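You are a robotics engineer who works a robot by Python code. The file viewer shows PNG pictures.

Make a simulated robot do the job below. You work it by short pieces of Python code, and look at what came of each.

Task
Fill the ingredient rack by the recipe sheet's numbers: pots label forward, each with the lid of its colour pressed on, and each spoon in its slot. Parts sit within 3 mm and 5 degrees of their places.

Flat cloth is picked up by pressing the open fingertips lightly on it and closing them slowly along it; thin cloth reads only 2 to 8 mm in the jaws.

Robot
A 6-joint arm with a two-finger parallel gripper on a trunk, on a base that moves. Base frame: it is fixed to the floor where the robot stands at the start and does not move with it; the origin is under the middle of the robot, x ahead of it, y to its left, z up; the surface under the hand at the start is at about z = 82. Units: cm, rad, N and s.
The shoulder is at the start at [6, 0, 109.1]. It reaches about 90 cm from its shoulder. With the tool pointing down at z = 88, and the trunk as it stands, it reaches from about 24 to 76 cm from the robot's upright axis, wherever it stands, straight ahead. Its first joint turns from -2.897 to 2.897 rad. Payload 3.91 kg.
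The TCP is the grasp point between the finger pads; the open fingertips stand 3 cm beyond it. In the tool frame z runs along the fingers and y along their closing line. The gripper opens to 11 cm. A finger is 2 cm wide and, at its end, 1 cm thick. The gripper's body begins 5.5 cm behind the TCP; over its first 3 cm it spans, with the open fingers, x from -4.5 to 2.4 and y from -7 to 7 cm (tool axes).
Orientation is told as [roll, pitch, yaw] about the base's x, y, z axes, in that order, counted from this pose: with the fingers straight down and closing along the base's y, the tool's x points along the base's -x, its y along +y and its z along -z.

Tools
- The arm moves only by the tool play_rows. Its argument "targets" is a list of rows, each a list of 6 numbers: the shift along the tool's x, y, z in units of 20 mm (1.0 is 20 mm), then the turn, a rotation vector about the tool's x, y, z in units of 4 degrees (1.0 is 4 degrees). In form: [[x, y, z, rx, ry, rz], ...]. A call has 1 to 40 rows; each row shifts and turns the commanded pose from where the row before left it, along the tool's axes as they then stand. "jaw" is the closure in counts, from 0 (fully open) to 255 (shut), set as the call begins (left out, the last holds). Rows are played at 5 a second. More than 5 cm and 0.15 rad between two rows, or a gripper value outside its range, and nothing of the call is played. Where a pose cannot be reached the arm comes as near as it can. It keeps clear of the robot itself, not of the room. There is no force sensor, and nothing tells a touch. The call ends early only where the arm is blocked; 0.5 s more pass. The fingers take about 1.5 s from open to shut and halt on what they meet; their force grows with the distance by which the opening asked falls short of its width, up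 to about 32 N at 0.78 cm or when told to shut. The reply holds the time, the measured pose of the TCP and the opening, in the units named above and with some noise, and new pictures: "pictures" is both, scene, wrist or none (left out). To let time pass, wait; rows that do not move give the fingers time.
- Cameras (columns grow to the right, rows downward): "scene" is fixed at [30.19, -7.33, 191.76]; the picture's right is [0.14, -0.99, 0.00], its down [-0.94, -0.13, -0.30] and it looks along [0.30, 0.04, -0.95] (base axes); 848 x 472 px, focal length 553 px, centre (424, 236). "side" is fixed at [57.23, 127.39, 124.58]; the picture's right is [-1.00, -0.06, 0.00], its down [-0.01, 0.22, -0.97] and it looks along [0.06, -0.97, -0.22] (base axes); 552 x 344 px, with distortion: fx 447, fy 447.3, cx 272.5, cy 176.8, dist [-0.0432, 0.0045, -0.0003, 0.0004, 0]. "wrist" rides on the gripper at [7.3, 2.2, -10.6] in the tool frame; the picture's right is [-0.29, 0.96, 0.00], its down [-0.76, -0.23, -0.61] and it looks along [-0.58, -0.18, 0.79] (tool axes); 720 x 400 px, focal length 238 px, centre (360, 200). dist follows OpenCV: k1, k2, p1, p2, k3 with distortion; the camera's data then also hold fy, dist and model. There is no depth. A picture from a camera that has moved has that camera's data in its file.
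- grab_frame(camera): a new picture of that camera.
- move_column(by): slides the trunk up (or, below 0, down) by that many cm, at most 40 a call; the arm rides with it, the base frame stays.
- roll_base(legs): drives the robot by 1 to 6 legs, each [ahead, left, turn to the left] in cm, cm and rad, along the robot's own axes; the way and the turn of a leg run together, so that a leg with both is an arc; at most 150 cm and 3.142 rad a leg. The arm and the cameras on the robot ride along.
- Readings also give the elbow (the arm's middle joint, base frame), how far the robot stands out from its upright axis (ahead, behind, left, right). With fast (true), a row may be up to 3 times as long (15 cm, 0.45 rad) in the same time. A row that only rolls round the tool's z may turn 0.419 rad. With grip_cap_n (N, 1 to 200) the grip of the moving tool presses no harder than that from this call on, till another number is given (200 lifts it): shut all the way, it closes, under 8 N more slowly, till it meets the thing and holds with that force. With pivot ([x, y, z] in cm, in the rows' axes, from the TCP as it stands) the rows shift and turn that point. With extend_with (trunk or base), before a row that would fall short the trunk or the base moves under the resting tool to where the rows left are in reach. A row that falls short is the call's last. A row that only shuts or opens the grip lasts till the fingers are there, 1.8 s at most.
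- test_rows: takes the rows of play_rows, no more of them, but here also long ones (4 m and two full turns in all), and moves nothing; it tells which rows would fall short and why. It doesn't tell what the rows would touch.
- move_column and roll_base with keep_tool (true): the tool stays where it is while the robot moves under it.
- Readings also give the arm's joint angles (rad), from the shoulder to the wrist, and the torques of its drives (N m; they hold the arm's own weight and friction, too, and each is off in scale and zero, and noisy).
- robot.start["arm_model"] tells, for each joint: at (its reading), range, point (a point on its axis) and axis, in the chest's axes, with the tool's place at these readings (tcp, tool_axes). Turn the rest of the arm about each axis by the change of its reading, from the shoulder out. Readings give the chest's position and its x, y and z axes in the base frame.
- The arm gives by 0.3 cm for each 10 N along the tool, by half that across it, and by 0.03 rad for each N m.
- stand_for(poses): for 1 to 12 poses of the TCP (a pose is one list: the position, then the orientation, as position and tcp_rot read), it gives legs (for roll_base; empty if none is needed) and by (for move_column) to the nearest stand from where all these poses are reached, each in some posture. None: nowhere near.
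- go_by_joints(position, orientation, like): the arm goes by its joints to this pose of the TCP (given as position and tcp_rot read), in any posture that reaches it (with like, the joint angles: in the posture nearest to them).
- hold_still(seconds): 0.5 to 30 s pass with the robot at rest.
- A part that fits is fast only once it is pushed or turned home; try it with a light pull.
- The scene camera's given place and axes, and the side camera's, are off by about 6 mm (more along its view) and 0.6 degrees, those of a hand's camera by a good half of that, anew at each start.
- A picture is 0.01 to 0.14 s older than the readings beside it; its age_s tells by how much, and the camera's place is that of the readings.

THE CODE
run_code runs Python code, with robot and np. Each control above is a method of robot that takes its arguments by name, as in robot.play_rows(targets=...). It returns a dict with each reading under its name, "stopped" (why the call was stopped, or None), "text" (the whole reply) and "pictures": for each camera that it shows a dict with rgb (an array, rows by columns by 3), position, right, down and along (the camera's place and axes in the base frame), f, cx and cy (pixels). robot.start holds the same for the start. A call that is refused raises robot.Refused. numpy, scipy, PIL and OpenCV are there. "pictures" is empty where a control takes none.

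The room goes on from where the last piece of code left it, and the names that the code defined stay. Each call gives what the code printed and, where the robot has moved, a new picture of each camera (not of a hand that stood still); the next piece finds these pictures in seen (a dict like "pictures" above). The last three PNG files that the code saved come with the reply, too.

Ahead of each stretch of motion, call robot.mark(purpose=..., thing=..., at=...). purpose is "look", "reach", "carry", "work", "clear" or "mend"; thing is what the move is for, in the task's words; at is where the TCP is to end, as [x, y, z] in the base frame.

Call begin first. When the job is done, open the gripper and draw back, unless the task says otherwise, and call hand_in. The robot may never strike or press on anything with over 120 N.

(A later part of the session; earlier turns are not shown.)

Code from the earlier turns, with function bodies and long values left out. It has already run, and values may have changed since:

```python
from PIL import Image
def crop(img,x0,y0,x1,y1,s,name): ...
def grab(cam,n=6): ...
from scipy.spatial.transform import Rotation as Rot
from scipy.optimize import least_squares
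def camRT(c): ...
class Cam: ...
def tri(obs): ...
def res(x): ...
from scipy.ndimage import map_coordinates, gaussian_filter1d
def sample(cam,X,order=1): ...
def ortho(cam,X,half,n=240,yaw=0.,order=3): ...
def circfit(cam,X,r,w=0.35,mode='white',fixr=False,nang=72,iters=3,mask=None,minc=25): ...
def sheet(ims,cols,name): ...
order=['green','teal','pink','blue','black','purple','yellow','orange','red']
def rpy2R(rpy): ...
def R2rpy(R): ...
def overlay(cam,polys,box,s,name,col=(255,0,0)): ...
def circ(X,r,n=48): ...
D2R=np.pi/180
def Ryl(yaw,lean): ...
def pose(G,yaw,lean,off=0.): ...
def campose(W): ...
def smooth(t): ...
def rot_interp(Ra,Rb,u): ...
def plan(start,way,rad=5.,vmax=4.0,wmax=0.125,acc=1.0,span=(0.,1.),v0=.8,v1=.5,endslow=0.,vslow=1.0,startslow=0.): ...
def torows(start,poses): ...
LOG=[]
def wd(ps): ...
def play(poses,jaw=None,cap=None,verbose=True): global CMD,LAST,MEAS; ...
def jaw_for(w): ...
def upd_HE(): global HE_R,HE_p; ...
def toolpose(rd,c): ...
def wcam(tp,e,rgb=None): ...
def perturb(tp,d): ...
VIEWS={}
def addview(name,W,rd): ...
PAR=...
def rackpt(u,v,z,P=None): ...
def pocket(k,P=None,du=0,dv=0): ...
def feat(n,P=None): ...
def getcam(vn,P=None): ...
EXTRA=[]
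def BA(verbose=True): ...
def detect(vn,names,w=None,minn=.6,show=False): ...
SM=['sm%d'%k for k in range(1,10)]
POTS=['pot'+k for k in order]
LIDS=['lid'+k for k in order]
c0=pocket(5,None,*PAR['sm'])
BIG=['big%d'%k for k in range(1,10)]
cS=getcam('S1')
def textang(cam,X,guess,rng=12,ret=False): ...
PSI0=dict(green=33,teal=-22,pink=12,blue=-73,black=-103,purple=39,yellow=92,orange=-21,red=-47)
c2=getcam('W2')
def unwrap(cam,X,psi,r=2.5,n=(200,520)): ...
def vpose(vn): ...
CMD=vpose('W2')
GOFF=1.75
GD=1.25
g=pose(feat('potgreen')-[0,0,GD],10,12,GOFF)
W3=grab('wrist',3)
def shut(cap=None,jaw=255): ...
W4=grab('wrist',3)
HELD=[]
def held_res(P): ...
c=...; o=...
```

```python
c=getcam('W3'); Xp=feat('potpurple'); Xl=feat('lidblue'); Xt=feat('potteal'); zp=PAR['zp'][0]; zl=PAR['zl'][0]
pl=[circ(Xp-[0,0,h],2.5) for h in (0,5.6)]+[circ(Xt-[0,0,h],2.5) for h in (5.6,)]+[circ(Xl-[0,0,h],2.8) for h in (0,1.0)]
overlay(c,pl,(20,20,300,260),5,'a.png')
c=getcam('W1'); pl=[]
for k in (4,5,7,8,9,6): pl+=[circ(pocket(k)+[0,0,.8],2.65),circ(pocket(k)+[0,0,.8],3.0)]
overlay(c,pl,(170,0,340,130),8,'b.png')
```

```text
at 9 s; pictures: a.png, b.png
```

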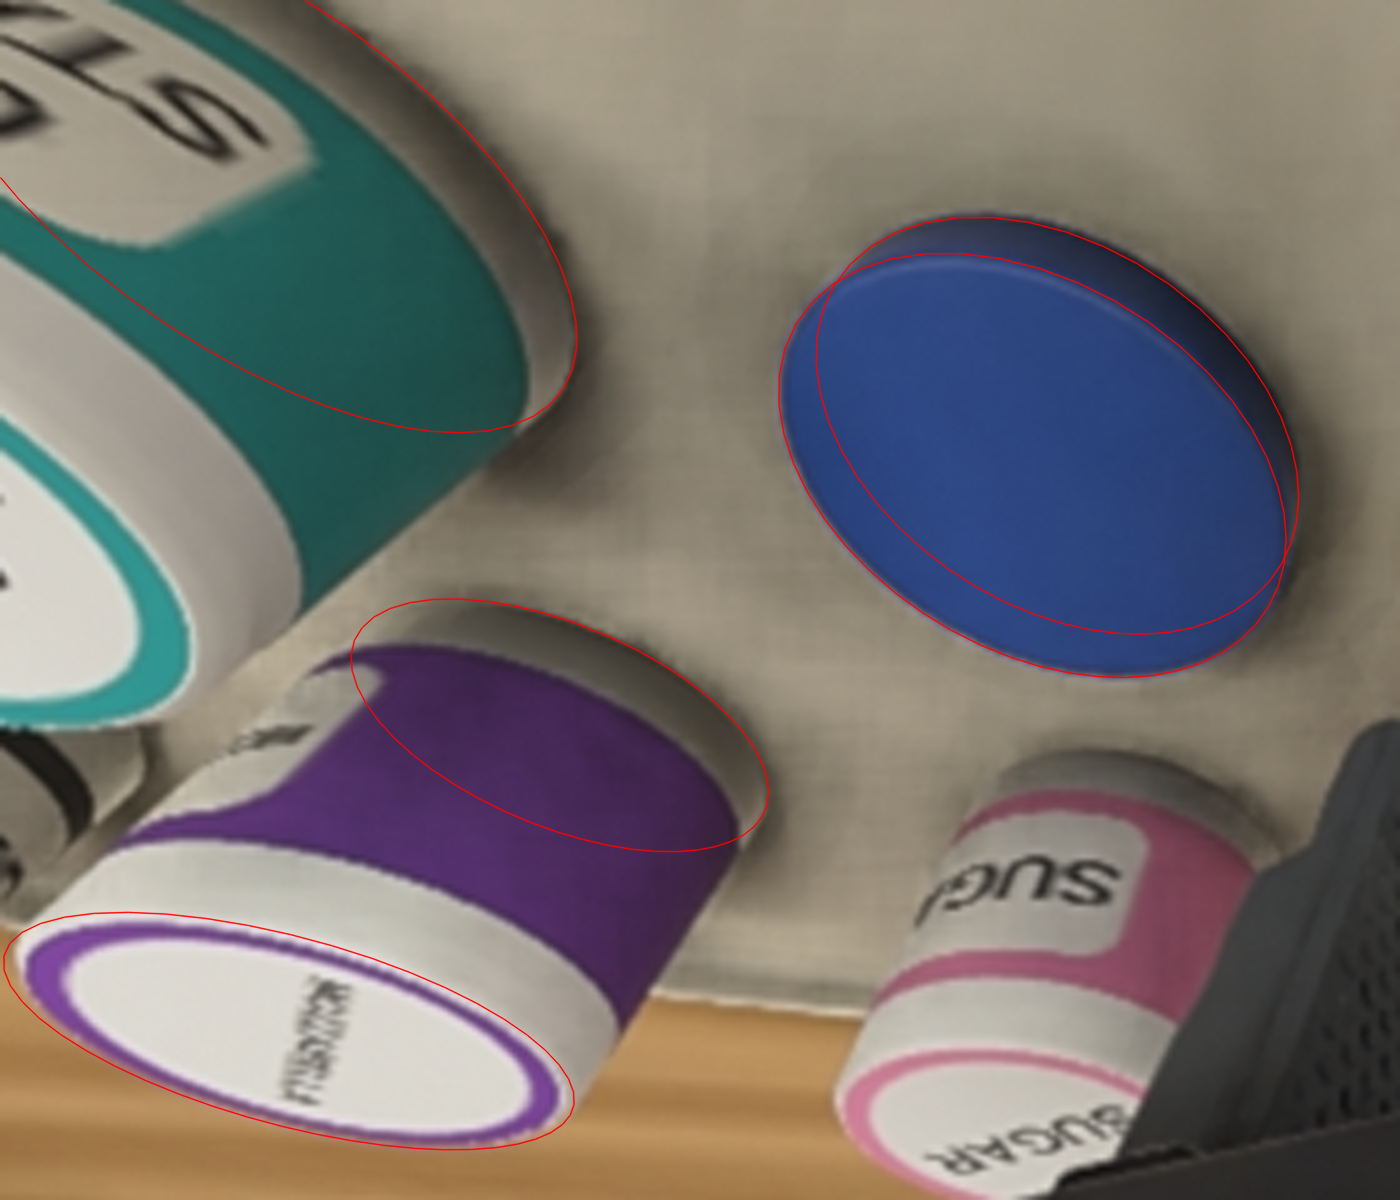

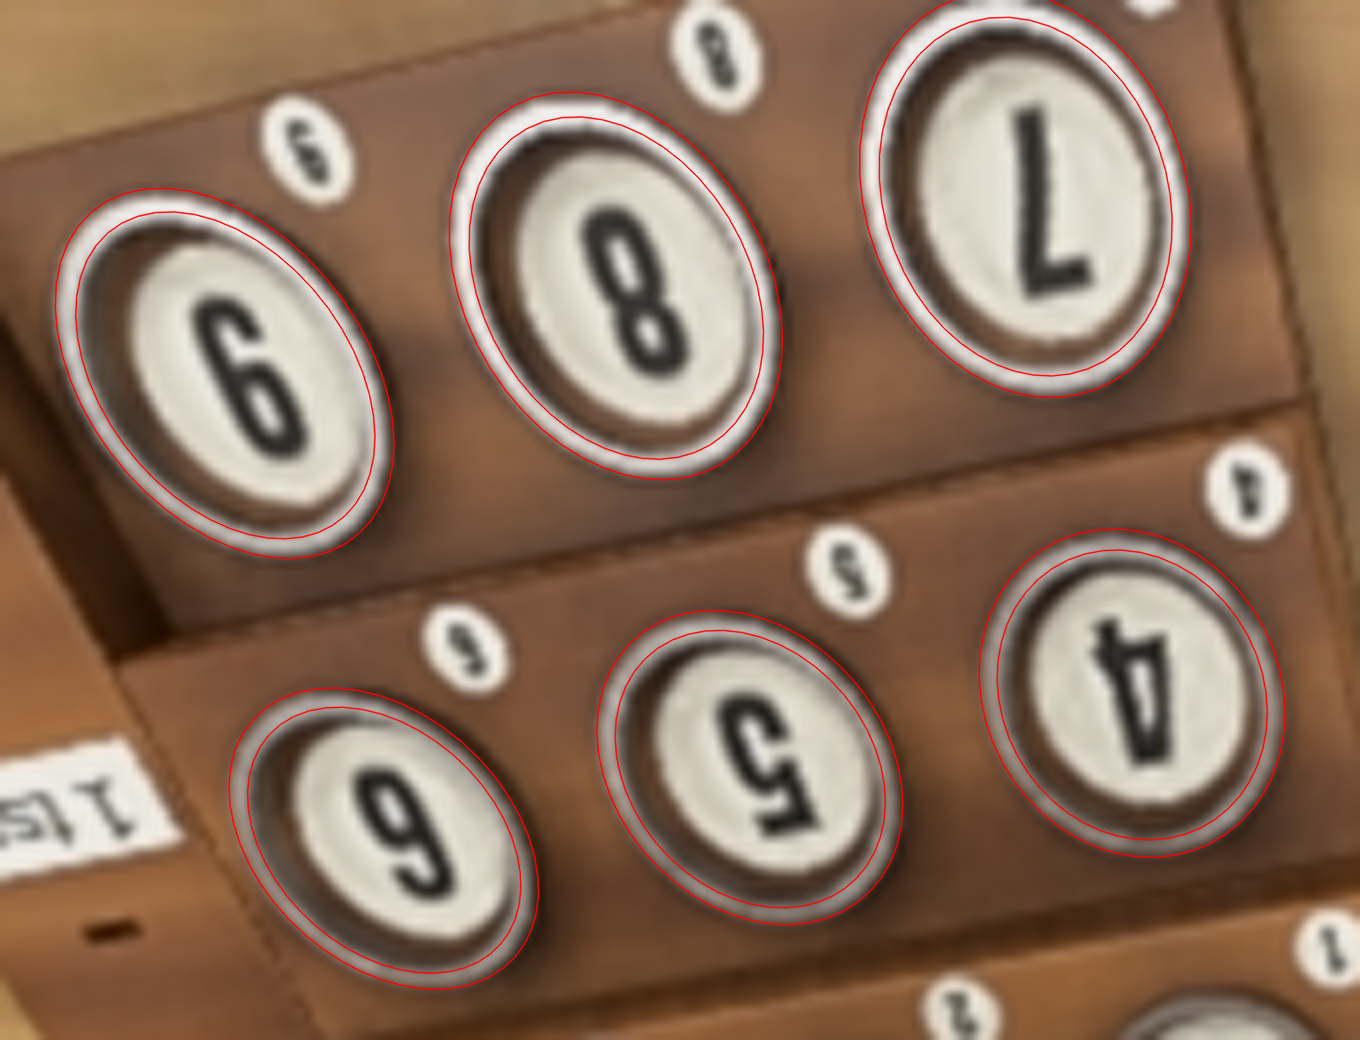

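```python
HP=5.7
def Rz(d): return Rot.from_euler('z',d*D2R).as_matrix()
def inhand(vn,k,guess):
    c=getcam(vn); o=circfit(c,feat('pot'+k),2.05,.35); tp=vpose(vn); psi=textang(c,o['X'],guess)
    print('in hand',k,'at',o['X'],'r',round(o['r'],3),'n',o['n'],'tool',tp[1].T@(o['X']-tp[0]),'psi',round(psi,1))
    return dict(c=tp[1].T@(o['X']-tp[0]),R=tp[1].T@Rz(psi),uv=o['uv'],psi=psi)
def place_pose(H,top,yaw=None):
    yaw=PAR['rack'][2]/D2R if yaw is None else yaw
    R=Rz(yaw)@H['R'].T; return np.array(top)-R@H['c'],R
H=inhand('W4','green',33)
tg=place_pose(H,pocket(1)+[0,0,HP]); hov=(tg[0]+[0,0,1.6],tg[1]); print(tg[0],R2rpy(tg[1])/D2R)
robot.mark(purpose="carry",thing="tapioca starch pot",at=tg[0].round(1).tolist())
zc=hov[0][2]+2.5
ps=plan(CMD,[[*CMD[0][:2],zc],[*hov[0][:2],zc+.5],hov],rad=[(4.5,7),(8,2.5)],span=('cm',4,2))
print(len(ps)); play(ps)
W5=grab('wrist',3); addview('W5',W5,LAST)
```

```text
in hand green at [88.093 28.066 88.081] r 2.045 n 1.0 tool [-0.142 -0.016  0.435] psi 32.6
[58.878 -5.293 95.015] [ -0.287 -12.011 -29.553]
18
t 13.8 rows 18 stop None cmd [58.878 -5.293 96.615] meas-cmd [-0.014  0.336  0.073] rot(deg) [ 0.19 -0.4  -0.32] read-meas [ 0.156 -0.023  0.042] w 4.89 chest [13.02, 27.44, 109.1]
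at 14 s; pictures: scene, wrist, side
```

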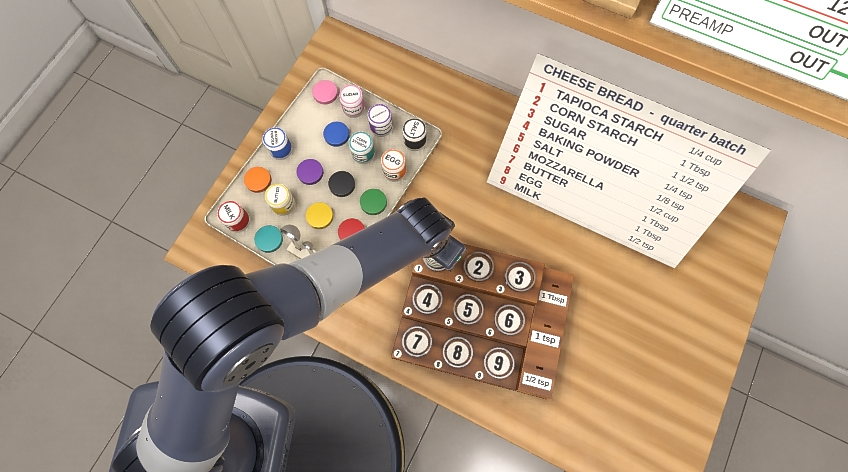

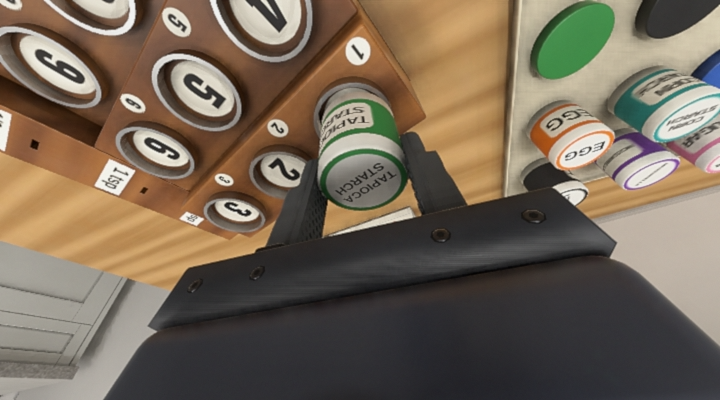

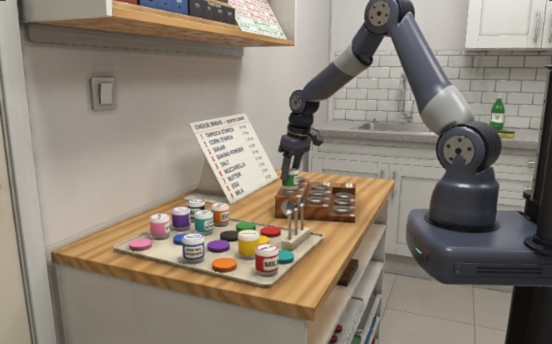

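```python
detect('W5',SM+['potorange','lidgreen','potteal'],.35,show=True); sd=BA()
def report(vn,H,k):
    tp=vpose(vn); c=getcam(vn); top=tp[0]+tp[1]@H['c']; ax=(tp[1]@H['R'])[:,2]
    o=circfit(c,top,2.05,.35); psi=textang(c,o['X'],PAR['rack'][2]/D2R)
    print('slip',o['X']-top,'r',round(o['r'],3),'psi err',round(psi-PAR['rack'][2]/D2R,1),'axis',ax,'bottom-pocket',o['X']-ax*HP-pocket(k),'true-cmd',tp[0]-CMD[0],(Rot.from_matrix(tp[1]@CMD[1].T).as_rotvec()/D2R).round(2))
    return o,psi
report('W5',H,1)
c=getcam('W5'); tp=vpose('W5'); top=tp[0]+tp[1]@H['c']
pl=[circ(pocket(k)+[0,0,.8],r_) for k in (1,2,5,4) for r_ in (2.6,2.95)]+[circ(top-[0,0,HP],2.5)]
overlay(c,pl,(140,0,440,230),5,'a.png')
for l in LOG: print(np.array(l['position'])-l['cmd'][0],campose(l['cam'])[0]-l['cmd'][0],(Rot.from_matrix(rpy2R(l['tcp_rot'])@l['cmd'][1].T).as_rotvec()/D2R).round(2),l['joint angles'])
```

```text
W5 sm1 (array([0.008, 0.005, 0.   ]), np.float64(0.77), np.float64(1.0), np.float64(0.004))
W5 sm2 (array([ 0.002, -0.034,  0.   ]), np.float64(0.77), np.float64(1.0), np.float64(0.005))
W5 sm3 (array([-0.006, -0.069,  0.   ]), np.float64(0.78), np.float64(1.0), np.float64(0.012))
W5 sm5 (array([-0.035, -0.023,  0.   ]), np.float64(0.77), np.float64(1.0), np.float64(0.004))
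W5 sm6 (array([-0.051, -0.065,  0.   ]), np.float64(0.78), np.float64(1.0), np.float64(0.009))
W5 potorange (array([0.116, 0.042, 0.   ]), np.float64(2.05), np.float64(1.0), np.float64(0.012))
W5 lidgreen (array([0.066, 0.039, 0.   ]), np.float64(2.81), np.float64(0.85), np.float64(0.023))
W5 potteal (array([0.116, 0.065, 0.   ]), np.float64(2.04), np.float64(0.81), np.float64(0.015))
cost 16.29208629490209
W0 12 rms 0.13 {} [ 0.058  0.091 -0.02 ]
W1 14 rms 0.08 {} [-0.006  0.014  0.035]
W2 6 rms 0.1 {} [ 0.035 -0.019  0.028]
S0 35 rms 0.08 {} []
S1 18 rms 0.05 {} []
D0 25 rms 0.16 {} []
W3 3 rms 0.05 {} [-0.02  -0.03   0.029]
W4 2 rms 0.11 {} [-0.012  0.03  -0.059]
W5 8 rms 0.05 {} [ 0.005 -0.005 -0.039]
fing 4 rms 0.47 {2: [-1.0, 0.0]} []
EW [-0.264  0.282  0.497 -0.001 -0.    -0.002] sd [0.028 0.127 0.151 0.002 0.001 0.001]
rack [ 50.171 -12.378  -0.12    7.991   7.99   86.479   2.508] sd [0.068 0.062 0.001 0.019 0.018 0.218 0.028]
sm [-3.053  3.06 ] sd [0.014 0.015]
zp [88.112] sd [0.196]
zl [83.413] sd [0.207]
fing [0.924 2.822] sd [0.027 0.194]
slip [ 0.004 -0.004  0.   ] r 2.05 psi err -0.5 axis [-0.006 -0.003  1.   ] bottom-pocket [0.125 0.313 1.592] true-cmd [0.081 0.318 0.059] [ 0.18 -0.32 -0.33]
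[-0.14  -0.153  0.009] [-0.162 -0.121 -0.046] [-0.1   0.24  0.13] [0.003, 1.18, 0.0, 0.641, 0.038, 1.117, -0.19]
[ 0.124  0.009 -0.008] [ 0.205  0.013 -0.058] [-0.25 -0.19  0.02] [0.005, 1.274, 0.0, 0.634, 0.042, 1.025, -0.197]
[0.174 0.019 0.072] [ 0.166 -0.026  0.107] [-0.27 -0.08 -0.15] [0.003, 1.274, 0.0, 0.63, 0.035, 1.028, -0.187]
[0.142 0.313 0.115] [0.012 0.332 0.08 ] [ 0.18 -0.26 -0.35] [0.696, 0.712, 0.0, 1.473, 0.052, 0.747, -0.208]
at 14 s; pictures: a.png
```

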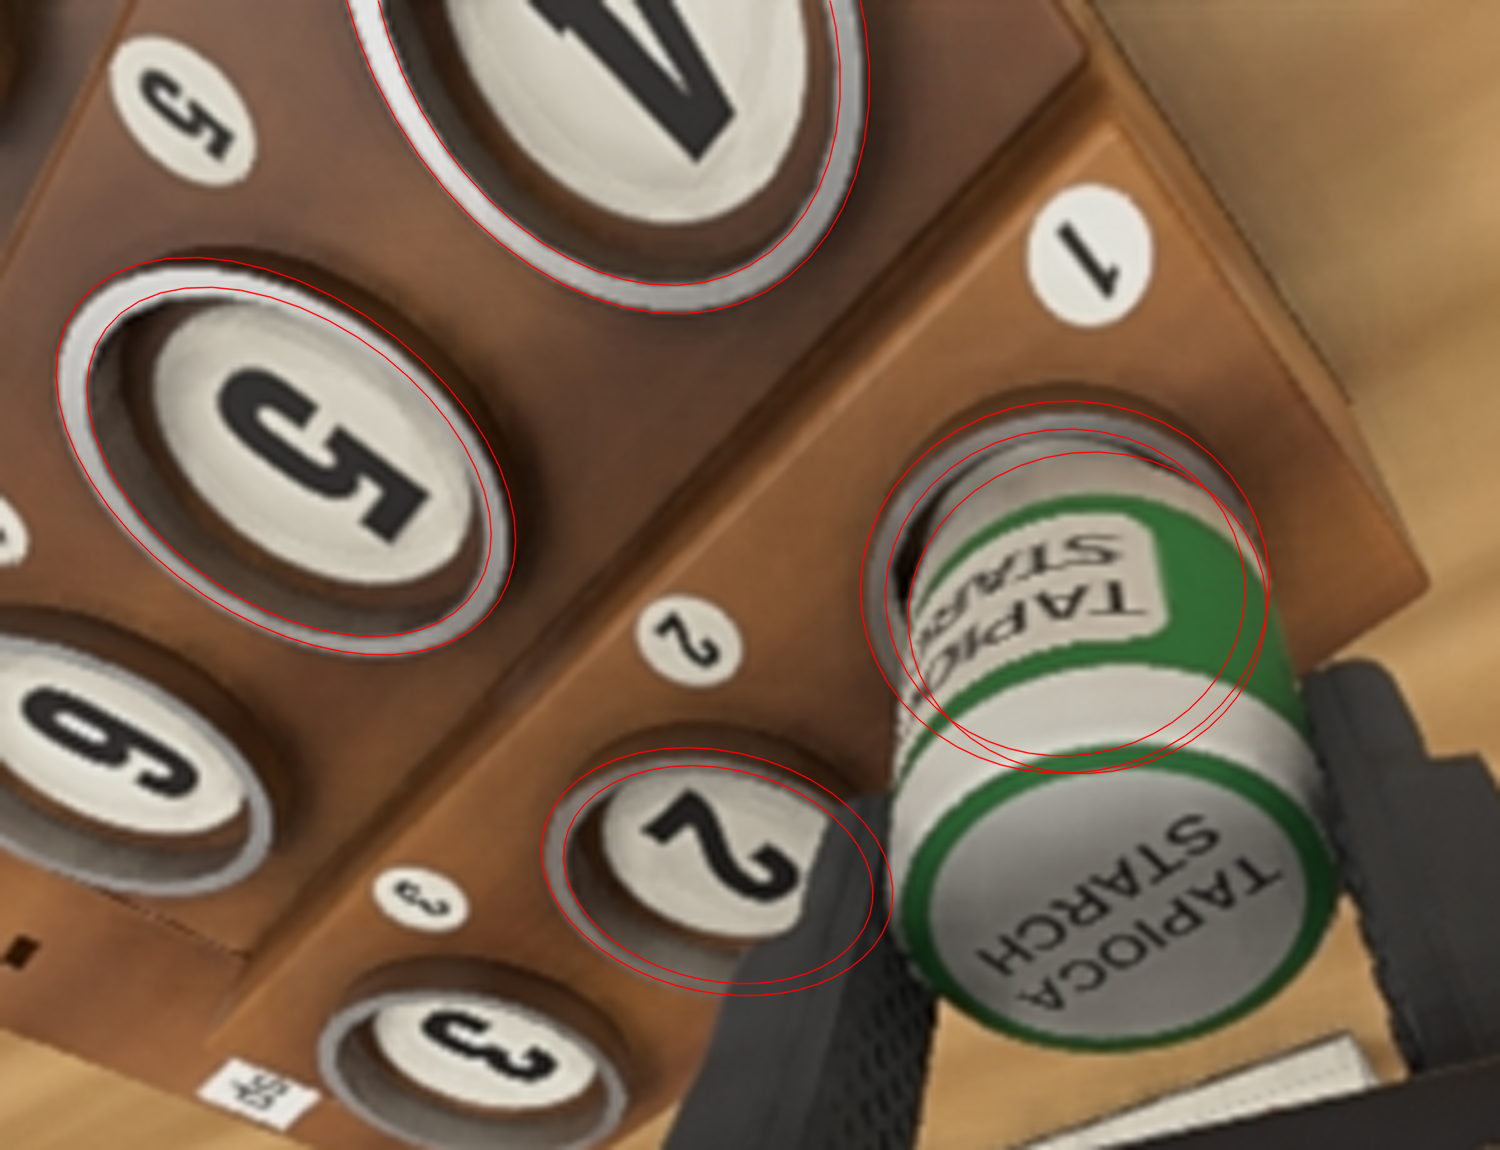

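```python
LOG[0]['cmd']=(np.array([87.395,28.126,94.177]),rpy2R(np.array([-0.086,-11.774,10.128])*D2R))
for l in LOG: l['free']=True
def reanchor():
    global CMD
    L=[l for l in LOG if l.get('free',True)]; T=[toolpose(l,l['cam']) for l in L]; c0=np.array([65,5,92.])
    def f(x):
        Q=Rot.from_rotvec(x[3:]).as_matrix()
        return np.concatenate([np.r_[(Q@(l['cmd'][0]-c0)+c0+x[:3]-t[0])/.1,Rot.from_matrix(Q@l['cmd'][1]@t[1].T).as_rotvec()/.004] for l,t in zip(L,T)])
    x=least_squares(f,np.zeros(6),loss='soft_l1').x; Q=Rot.from_rotvec(x[3:]).as_matrix(); ap=lambda ps:(Q@(ps[0]-c0)+c0+x[:3],Q@ps[1])
    for l in LOG: l['cmd']=ap(l['cmd'])
    CMD=ap(CMD); return x
print(reanchor())
def corrected(goal,vn,gain=1.):
    tp=vpose(vn); dp=(CMD[0]-tp[0])*gain; dR=Rot.from_rotvec(Rot.from_matrix(CMD[1]@tp[1].T).as_rotvec()*gain).as_matrix()
    return goal[0]+dp,dR@goal[1]
print('err',vpose('W5')[0]-CMD[0])
tg=corrected(place_pose(H,pocket(1)+[0,0,HP-0.05]),'W5')
ps=[(tg[0]+[0,0,h],tg[1]) for h in (1.2,.85,.5,.2,0)]
play(ps)
W6=grab('wrist',3); addview('W6',W6,LAST); LOG[-1]['free']=False
detect('W6',SM+['potorange','lidgreen','potteal'],.35); sd=BA(False); report('W6',H,1)
print(LAST['joint torques'],LOG[-2]['joint torques'])
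c=getcam('W6'); tp=vpose('W6'); top=tp[0]+tp[1]@H['c']
crop(W6['rgb'],280,50,460,230,6,'a.png')
```

```text
[ 0.076  0.108  0.054 -0.003 -0.002 -0.003]
err [ 0.041  0.182 -0.012]
t 15.1 rows 5 stop None cmd [58.83  -5.456 95.044] meas-cmd [0.078 0.024 0.008] rot(deg) [0.33 0.02 0.05] read-meas [-0.108 -0.008  0.088] w 4.89 chest [12.98, 27.46, 109.11]
slip [ 0.02  -0.025  0.   ] r 2.054 psi err 0.2 axis [ 0.004 -0.001  1.   ] bottom-pocket [-0.025 -0.054  0.012] true-cmd [0.003 0.108 0.083] [ 0.38 -0.01  0.05]
[-0.76, -16.72, 0.75, -6.38, 0.34, -0.28, -0.2] [-1.2, -19.43, 0.89, -6.58, 0.15, -0.18, -0.15]
at 15 s; pictures: scene, wrist, side, a.png
```

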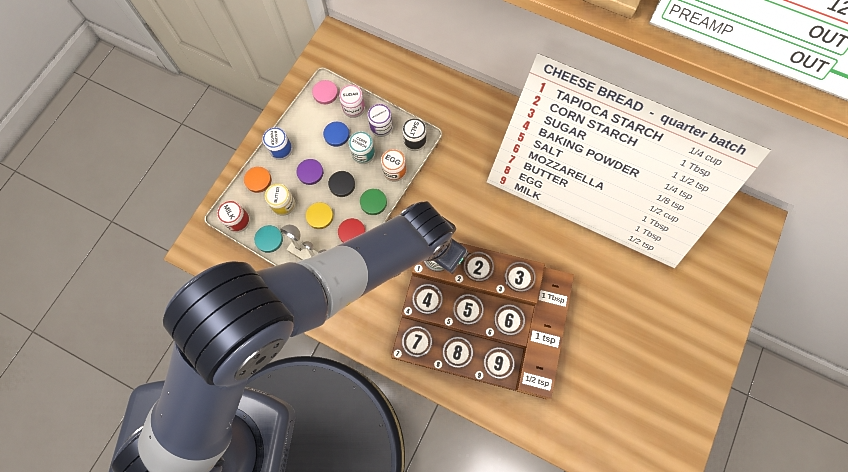

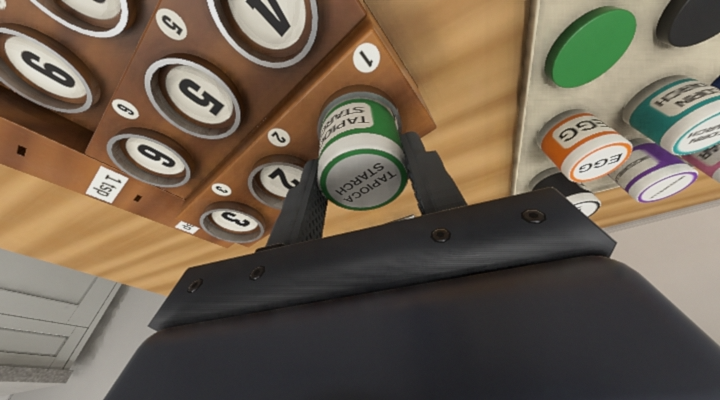

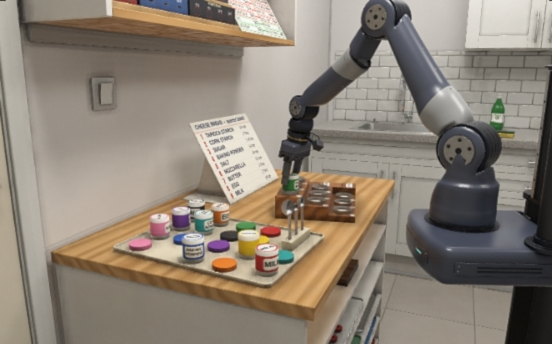

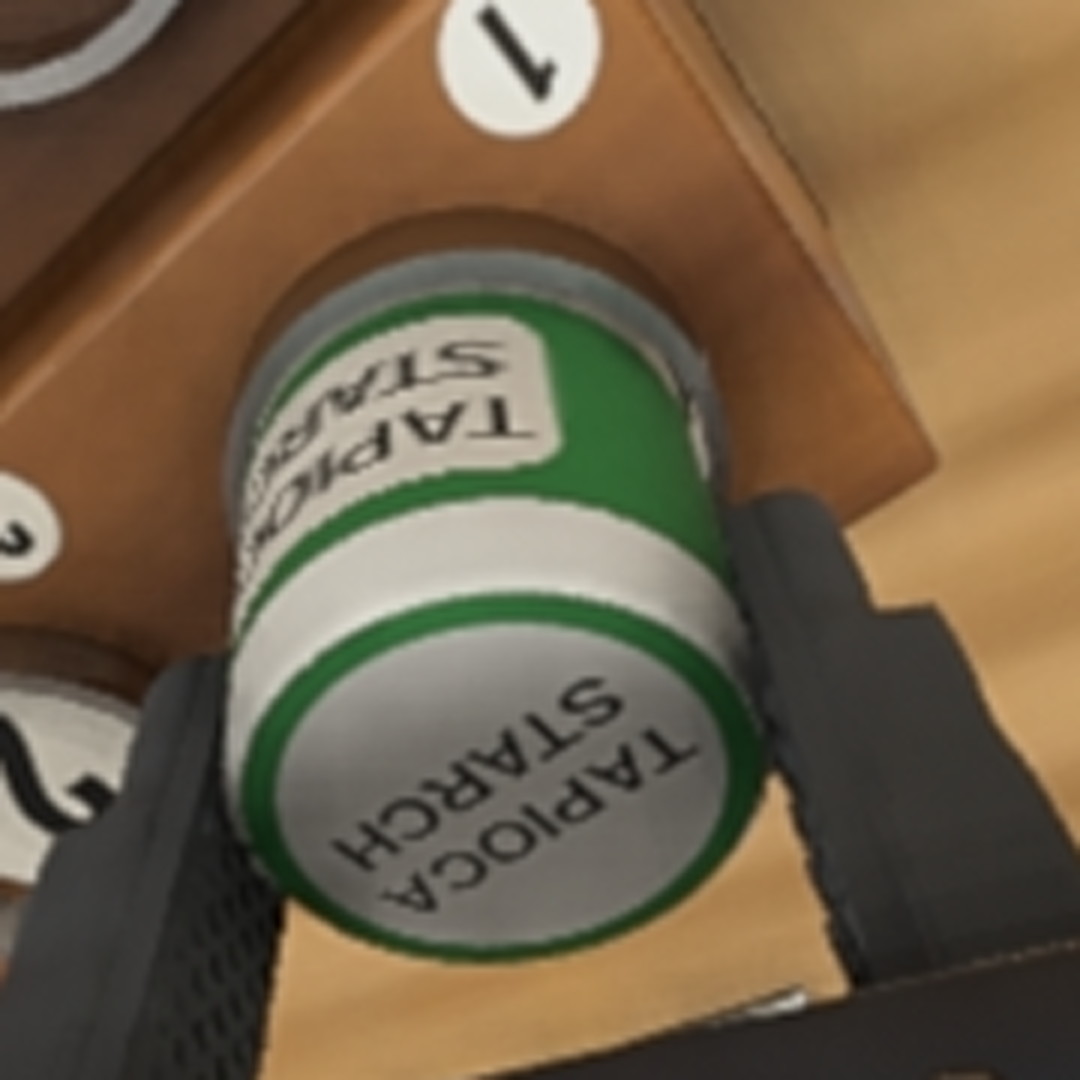

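```python
PRESENT=set(POTS+LIDS); PRESENT.discard('potgreen')
PSI=dict(green=32.6,teal=-20.9,pink=13.0,blue=-73.1,black=-103,purple=38.3,yellow=94.5,orange=-20,red=-50)
NV=[7]
def solve_view(vn):
    v=VIEWS[vn]; ns=list(v['obs'])
    if not ns: return
    F=np.array([feat(n) for n in ns]); U=np.array([v['obs'][n][0] for n in ns]); sg=np.array([v['obs'][n][1] for n in ns])
    f=lambda d:np.r_[((wcam(perturb(v['tp'],d),PAR['EW']).proj(F)-U)/sg[:,None]).ravel(),d/np.array([.05]*3+[.001]*3)]
    so=least_squares(f,np.zeros(6),loss='soft_l1',f_scale=2.,x_scale=[.05]*3+[.001]*3); PAR['d'+vn]=so.x
    return np.sqrt(np.mean((so.fun[:-6]*np.repeat(sg,2))**2))
def snap(skip=(),n=3):
    vn='W%d'%NV[0]; NV[0]+=1; W=grab('wrist',n); addview(vn,W,LAST); v=VIEWS[vn]; v['tp']=toolpose(LAST,W); PAR['d'+vn]=np.zeros(6)
    detect(vn,[x for x in SM+sorted(PRESENT) if x not in skip],.35); e=solve_view(vn)
    print(vn,'features',list(v['obs']),'rms',None if e is None else round(e,2),'d',PAR['d'+vn][:3]); return vn
def release(thing,w=6.6):
    robot.mark(purpose="clear",thing=thing,at=CMD[0].round(1).tolist())
    play([CMD],jaw=jaw_for(w)); LOG[-1]['free']=False
NAME=dict(green='tapioca starch',teal='corn starch',pink='sugar',blue='baking powder',black='salt',purple='mozzarella',yellow='butter',orange='egg',red='milk')
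def pick_pot(k,yaw,lean,zup,zover=94.5,via=None):
    global H,VN
    g=pose(feat('pot'+k)-[0,0,GD],yaw,lean,GOFF)
    robot.mark(purpose="reach",thing=NAME[k]+" pot",at=g[0].round(1).tolist())
    way=[[*CMD[0][:2],zup]]+(via or [])+[[*g[0][:2],zover],g]
    ps=plan(CMD,way,rad=[(2.2,7)]+[7]*len(via or [])+[(8,zover-g[0][2]-2.6)],span=('cm',3.5,3.5))
    play(ps); reanchor(); shut(); LOG[-1]['free']=False
    PRESENT.discard('pot'+k); VN=snap(); H=inhand(VN,k,PSI[k]); HELD.append((H['uv'],VN,'zp'))
release("tapioca starch pot")
pick_pot('teal',-21,0,CMD[0][2]+5.5,96)
```

```text
t 16.6 rows 1 stop None cmd [58.83  -5.456 95.044] meas-cmd [-0.18   0.172 -0.256] rot(deg) [0.41 0.08 0.04] read-meas [ 0.07  -0.196  0.072] w 6.57 chest [13.01, 27.43, 109.1]
t 19.9 rows 14 stop None cmd [81.92  13.665 88.645] meas-cmd [-0.061 -0.001 -0.02 ] rot(deg) [ 0.14  0.01 -0.13] read-meas [0.031 0.036 0.015] w 6.57 chest [13.01, 27.36, 109.12]
t 21.0 rows 1 stop None cmd [81.901 13.668 88.643] meas-cmd [0.008 0.21  0.029] rot(deg) [ 0.13  0.1  -0.11] read-meas [ 0.011 -0.148 -0.052] w 0.01 chest [13.01, 27.36, 109.12]
W7 features ['lidblue', 'lidgreen', 'lidpink', 'potorange'] rms 0.27 d [ 0.018  0.025 -0.047]
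Traceback (most recent call last):
  File "code20", line 29, in <module>
    pick_pot('teal',-21,0,CMD[0][2]+5.5,96)
    ~~~~~~~~^^^^^^^^^^^^^^^^^^^^^^^^^^^^^^^
  File "code20", line 27, in pick_pot
    PRESENT.discard('pot'+k); VN=snap(); H=inhand(VN,k,PSI[k]); HELD.append((H['uv'],VN,'zp'))
                                           ~~~~~~^^^^^^^^^^^^^
  File "code17", line 5, in inhand
    c=getcam(vn); o=circfit(c,feat('pot'+k),2.05,.35); tp=vpose(vn); psi=textang(c,o['X'],guess)
                                                                                   ~^^^^^
TypeError: 'NoneType' object is not subscriptable
at 21 s; pictures: scene, wrist, side
```

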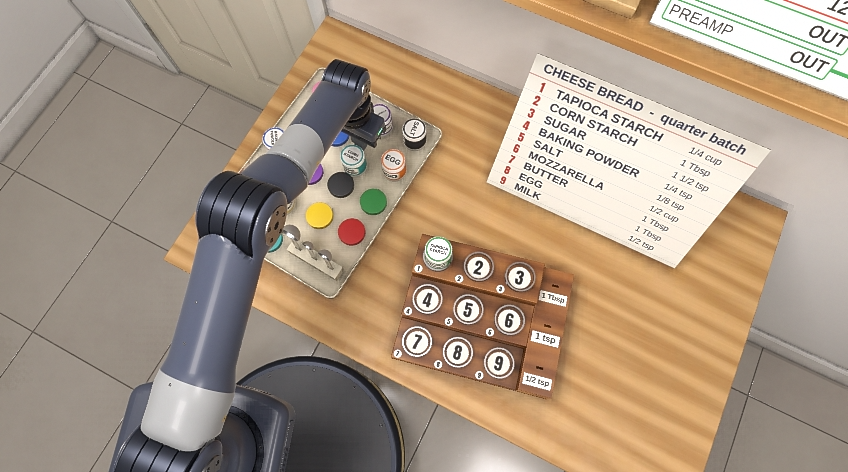

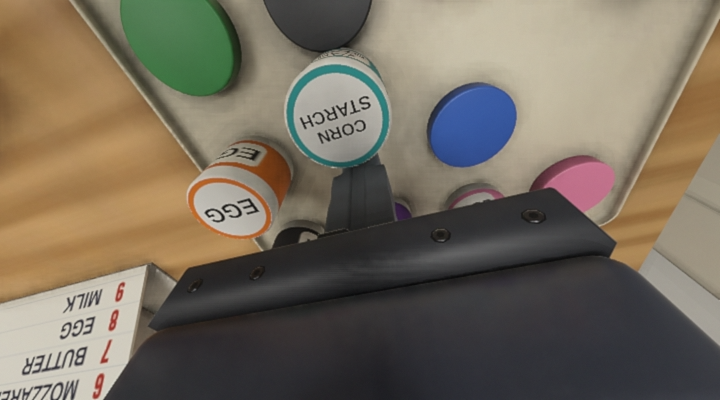

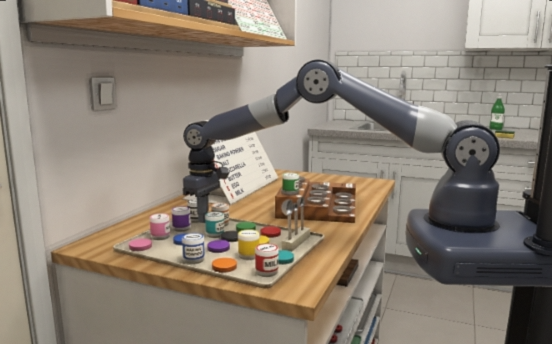

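```python
import os
print(os.listdir('.'))
c=getcam('W7'); tp=vpose('W7')
X=c.onz(np.array((338.,115.)),PAR['zp'][0]); o=circfit(c,X,2.05,.4); o=circfit(c,o['X'],2.05,.3); print(o,'moved',o['X']-feat('potteal'),'tool',tp[1].T@(o['X']-tp[0]),textang(c,o['X'],-20,20))
S2=grab('scene',6); VIEWS['S2']=dict(kind='s',rgb=S2['rgb'],obs={}); cS=getcam('S2')
for k in order:
    o2=circfit(cS,feat('lid'+k),2.8,.5,'col'); print('lid',k,o2 and ((o2['X']-feat('lid'+k)).round(2),round(o2['n'],2)))
for k in ('orange','black','purple'):
    o2=circfit(cS,feat('pot'+k),2.03,.4); print('pot',k,o2 and ((o2['X']-feat('pot'+k)).round(2),round(o2['n'],2)))
o2=circfit(cS,pocket(1)+[0,0,HP],2.03,.4); print('pot1',o2['X']-pocket(1),textang(cS,o2['X'],-7))
st=LOG[-3]['cmd']; g=LOG[-2]['cmd']
ps=plan(st,[[*st[0][:2],st[0][2]+5.5],[*g[0][:2],96],g],rad=[(2.2,7),(8,96-g[0][2]-2.6)],span=('cm',3.5,3.5))
for p in ps: print(p[0],g[1].T@(p[0]-g[0]),(R2rpy(p[1])/D2R).round(1))
for l in LOG[-3:]: print(l['time'],l['joint angles'],l['joint torques'])
crop(S2['rgb'],290,80,440,230,7,'a.png'); crop(VIEWS['W7']['rgb'],170,0,540,260,4,'b.png'); D2=grab('side',4); crop(D2['rgb'],140,160,290,270,8,'c.png')
```

```text
['now.json', '.link', '.new', 'a.png', '.mark', 'c.png', '.shown', 'printed.txt', 'pics', 'b.png']
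{'X': array([78.676, 14.88 , 88.145]), 'r': np.float64(2.0498813082171323), 'n': np.float64(1.0), 'rms': np.float64(0.003434961113700196), 'uv': array([338.317, 122.558])} moved [-3.244  1.215  0.   ] tool [ 3.415 -0.195  0.463] -20.49325924461017
lid green (array([-0.2 , -0.07,  0.  ]), np.float64(0.61))
lid teal (array([-0.18,  0.13,  0.  ]), np.float64(0.35))
lid pink (array([-0.73, -1.1 ,  0.  ]), np.float64(0.18))
lid blue None
lid black (array([-0.34,  0.02,  0.  ]), np.float64(0.67))
lid purple (array([-0.06, -0.19,  0.  ]), np.float64(0.15))
lid yellow (array([0.01, 0.03, 0.  ]), np.float64(0.88))
lid orange None
lid red (array([-0.02, -0.02,  0.  ]), np.float64(0.62))
pot orange (array([ 0.  , -0.01,  0.  ]), np.float64(1.0))
pot black (array([0.01, 0.  , 0.  ]), np.float64(1.0))
pot purple (array([-0.02, -0.01,  0.  ]), np.float64(0.53))
pot1 [-0.051 -0.023  5.7  ] -7.69444245363968
[58.805 -5.448 96.075] [ 14.704 -26.125  -7.441] [ -0.7 -12.  -29.3]
[58.805 -5.448 98.086] [ 14.705 -26.124  -9.451] [ -0.7 -12.  -29.3]
[60.366 -4.156 99.762] [ 13.713 -24.357 -11.128] [ -0.6 -11.4 -28.9]
[63.302 -1.726 99.635] [ 11.844 -21.035 -11.   ] [ -0.6 -10.2 -28.1]
[66.303  0.758 99.062] [  9.933 -17.64  -10.425] [ -0.5  -8.7 -27. ]
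[69.303  3.241 98.473] [  8.024 -14.247  -9.835] [ -0.4  -6.9 -25.8]
[72.302  5.723 97.884] [  6.114 -10.854  -9.245] [ -0.3  -5.1 -24.6]
[75.302  8.206 97.295] [ 4.205 -7.461 -8.655] [ -0.2  -3.4 -23.4]
[78.242 10.64  96.475] [ 2.333 -4.135 -7.834] [ -0.1  -1.9 -22.3]
[80.556 12.555 94.924] [ 0.86  -1.518 -6.282] [ -0.   -0.7 -21.6]
[81.733 13.53  92.718] [ 0.109 -0.187 -4.075] [  0.   -0.1 -21.1]
[81.901 13.668 90.696] [ 0.001  0.001 -2.053] [  0.   0. -21.]
[81.901 13.668 89.331] [ 0.     0.    -0.688] [  0.   0. -21.]
[81.901 13.668 88.643] [0. 0. 0.] [  0.   0. -21.]
16.6 [0.705, 0.749, 0.0, 1.473, 0.051, 0.717, -0.225] [-0.98, -19.52, 0.73, -6.17, 0.24, -0.17, -0.16]
19.9 [0.218, 1.257, 0.0, 0.651, 0.003, 1.232, 0.152] [-1.0, -26.51, 0.7, -7.13, 0.19, 0.05, -0.16]
21.0 [0.216, 1.258, 0.0, 0.646, 0.003, 1.237, 0.154] [-1.03, -26.39, 0.72, -7.31, 0.19, 0.18, -0.15]
at 21 s; pictures: a.png, b.png, c.png
```

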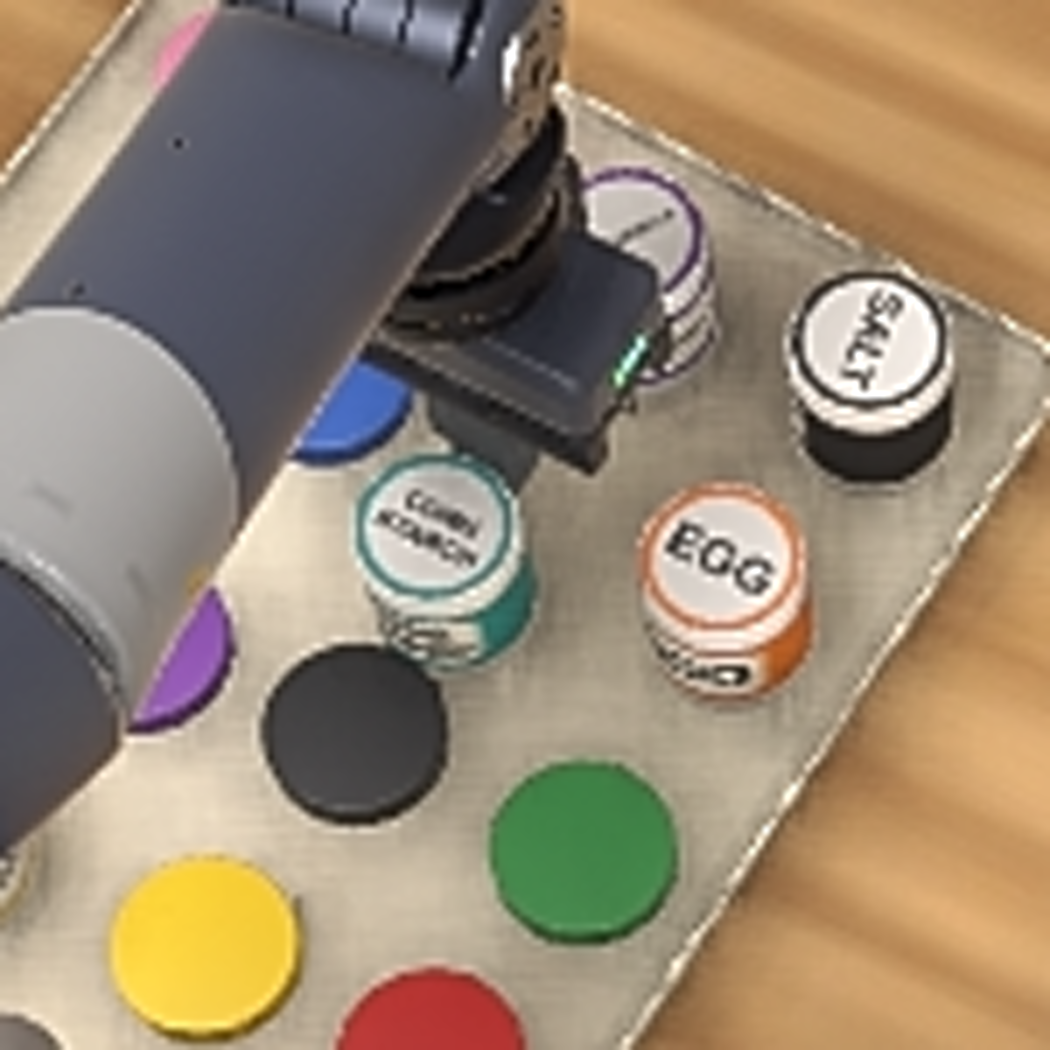

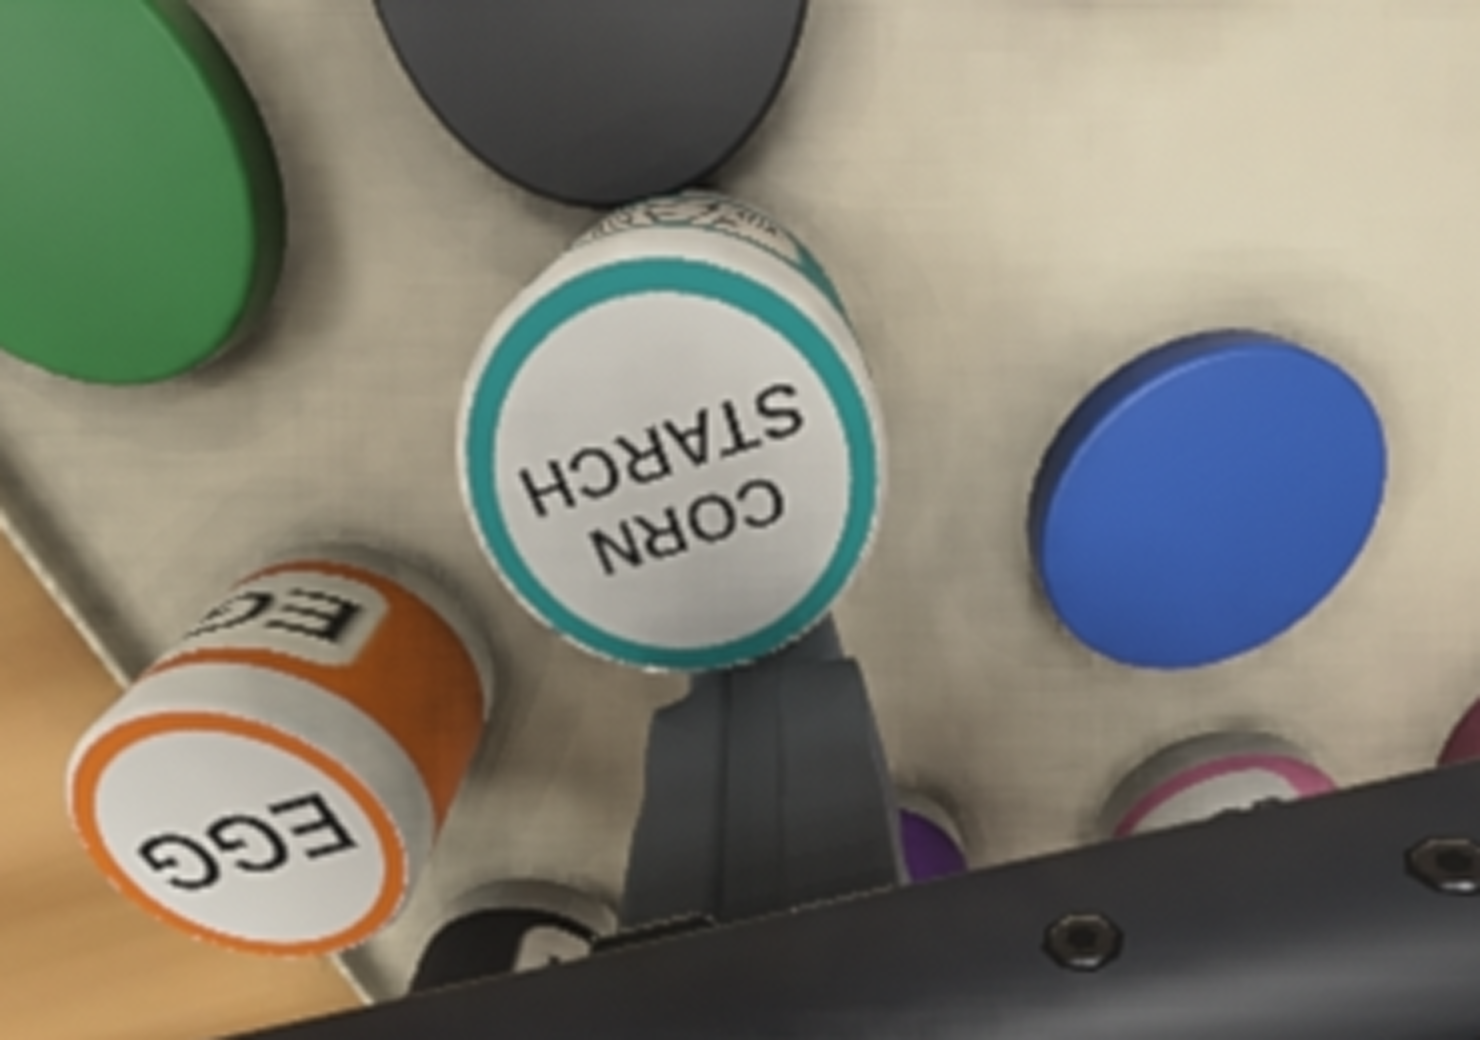

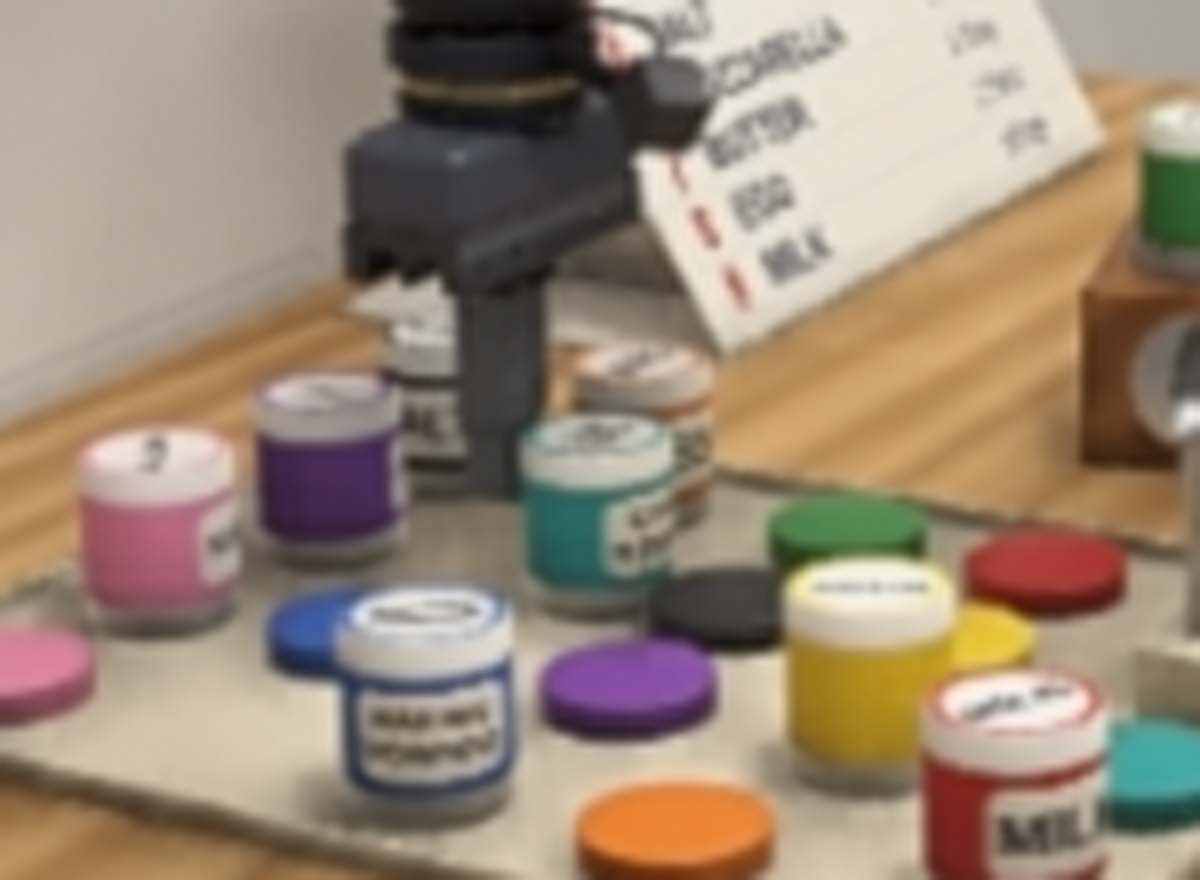

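```python
fs=sorted(os.listdir('pics')); print(len(fs),fs[-12:])
```

```text
276 ['121_scene.json', '121_scene.png', '122_scene.json', '122_scene.png', '123_side.json', '123_side.png', '124_side.json', '124_side.png', '125_side.json', '125_side.png', '126_side.json', '126_side.png']
at 21 s; pictures: none, as the robot has not moved
```

```python
ws=sorted([f for f in fs if f.endswith('wrist.png')],key=lambda f:int(f.split('_')[0]))[-9:]
print(ws)
sheet([np.array(Image.open('pics/'+f).convert('RGB'))[40:280,180:540] for f in ws],3,'a.png')
```

```text
['108_wrist.png', '109_wrist.png', '110_wrist.png', '111_wrist.png', '112_wrist.png', '113_wrist.png', '114_wrist.png', '115_wrist.png', '116_wrist.png']
at 21 s; pictures: a.png
```

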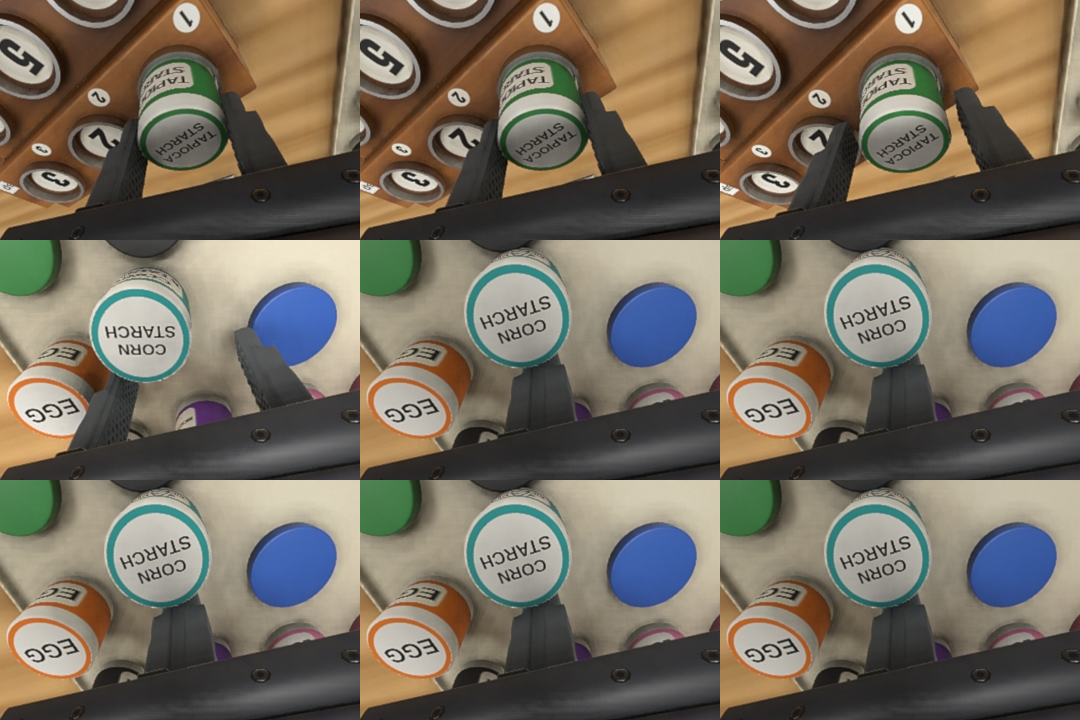

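```python
VIEWS['W7']['obs'].pop('lidpink',None)
PAR['potteal2']=o['X'][:2].copy(); PRESENT.discard('lidblack'); PSI['teal']=-20.5
g=pose(feat('potteal2')-[0,0,GD],-21,0,GOFF)
robot.mark(purpose="mend",thing="corn starch pot",at=g[0].round(1).tolist())
play([CMD],jaw=jaw_for(7.0))
play(plan(CMD,[g],vmax=1.5))
def check_between(name,tolx=.45,toly=.6,r0=2.05,mode='white'):
    W=LAST['pictures']['wrist']; tp=toolpose(LAST,W); c=wcam(tp,PAR['EW'],W['rgb']); o=circfit(c,feat(name),r0,.4,mode)
    assert o is not None and o['n']>.5,'not found'
    d=CMD[1].T@(o['X']-feat(name)); print('before closing: offset',d,'n',round(o['n'],2))
    assert abs(d[0])<tolx and abs(d[1])<toly
check_between('potteal2')
shut(); LOG[-1]['free']=False
VN=snap(); H=inhand(VN,'teal2',PSI['teal']); HELD.append((H['uv'],VN,'zp'))
```

```text
t 22.2 rows 1 stop None cmd [81.901 13.668 88.643] meas-cmd [-0.214  0.116 -0.068] rot(deg) [ 0.17 -0.06 -0.14] read-meas [ 0.203 -0.075  0.065] w 6.99 chest [13.01, 27.36, 109.12]
t 23.3 rows 4 stop None cmd [78.676 14.88  88.645] meas-cmd [-0.17  -0.077  0.026] rot(deg) [ 0.19 -0.17 -0.22] read-meas [0.104 0.127 0.009] w 6.99 chest [12.99, 27.36, 109.12]
before closing: offset [ 0.025 -0.142  0.   ] n 1.0
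t 24.4 rows 1 stop None cmd [78.676 14.88  88.645] meas-cmd [-0.071  0.028  0.001] rot(deg) [ 0.13  0.01 -0.17] read-meas [0.015 0.012 0.034] w 4.85 chest [13.01, 27.36, 109.12]
W8 features ['lidblue', 'lidgreen'] rms 0.25 d [ 0.032  0.032 -0.015]
in hand teal2 at [78.69  14.921 88.145] r 2.054 n 1.0 tool [-0.051 -0.008  0.502] psi -20.7
at 24 s; pictures: scene, wrist, side
```

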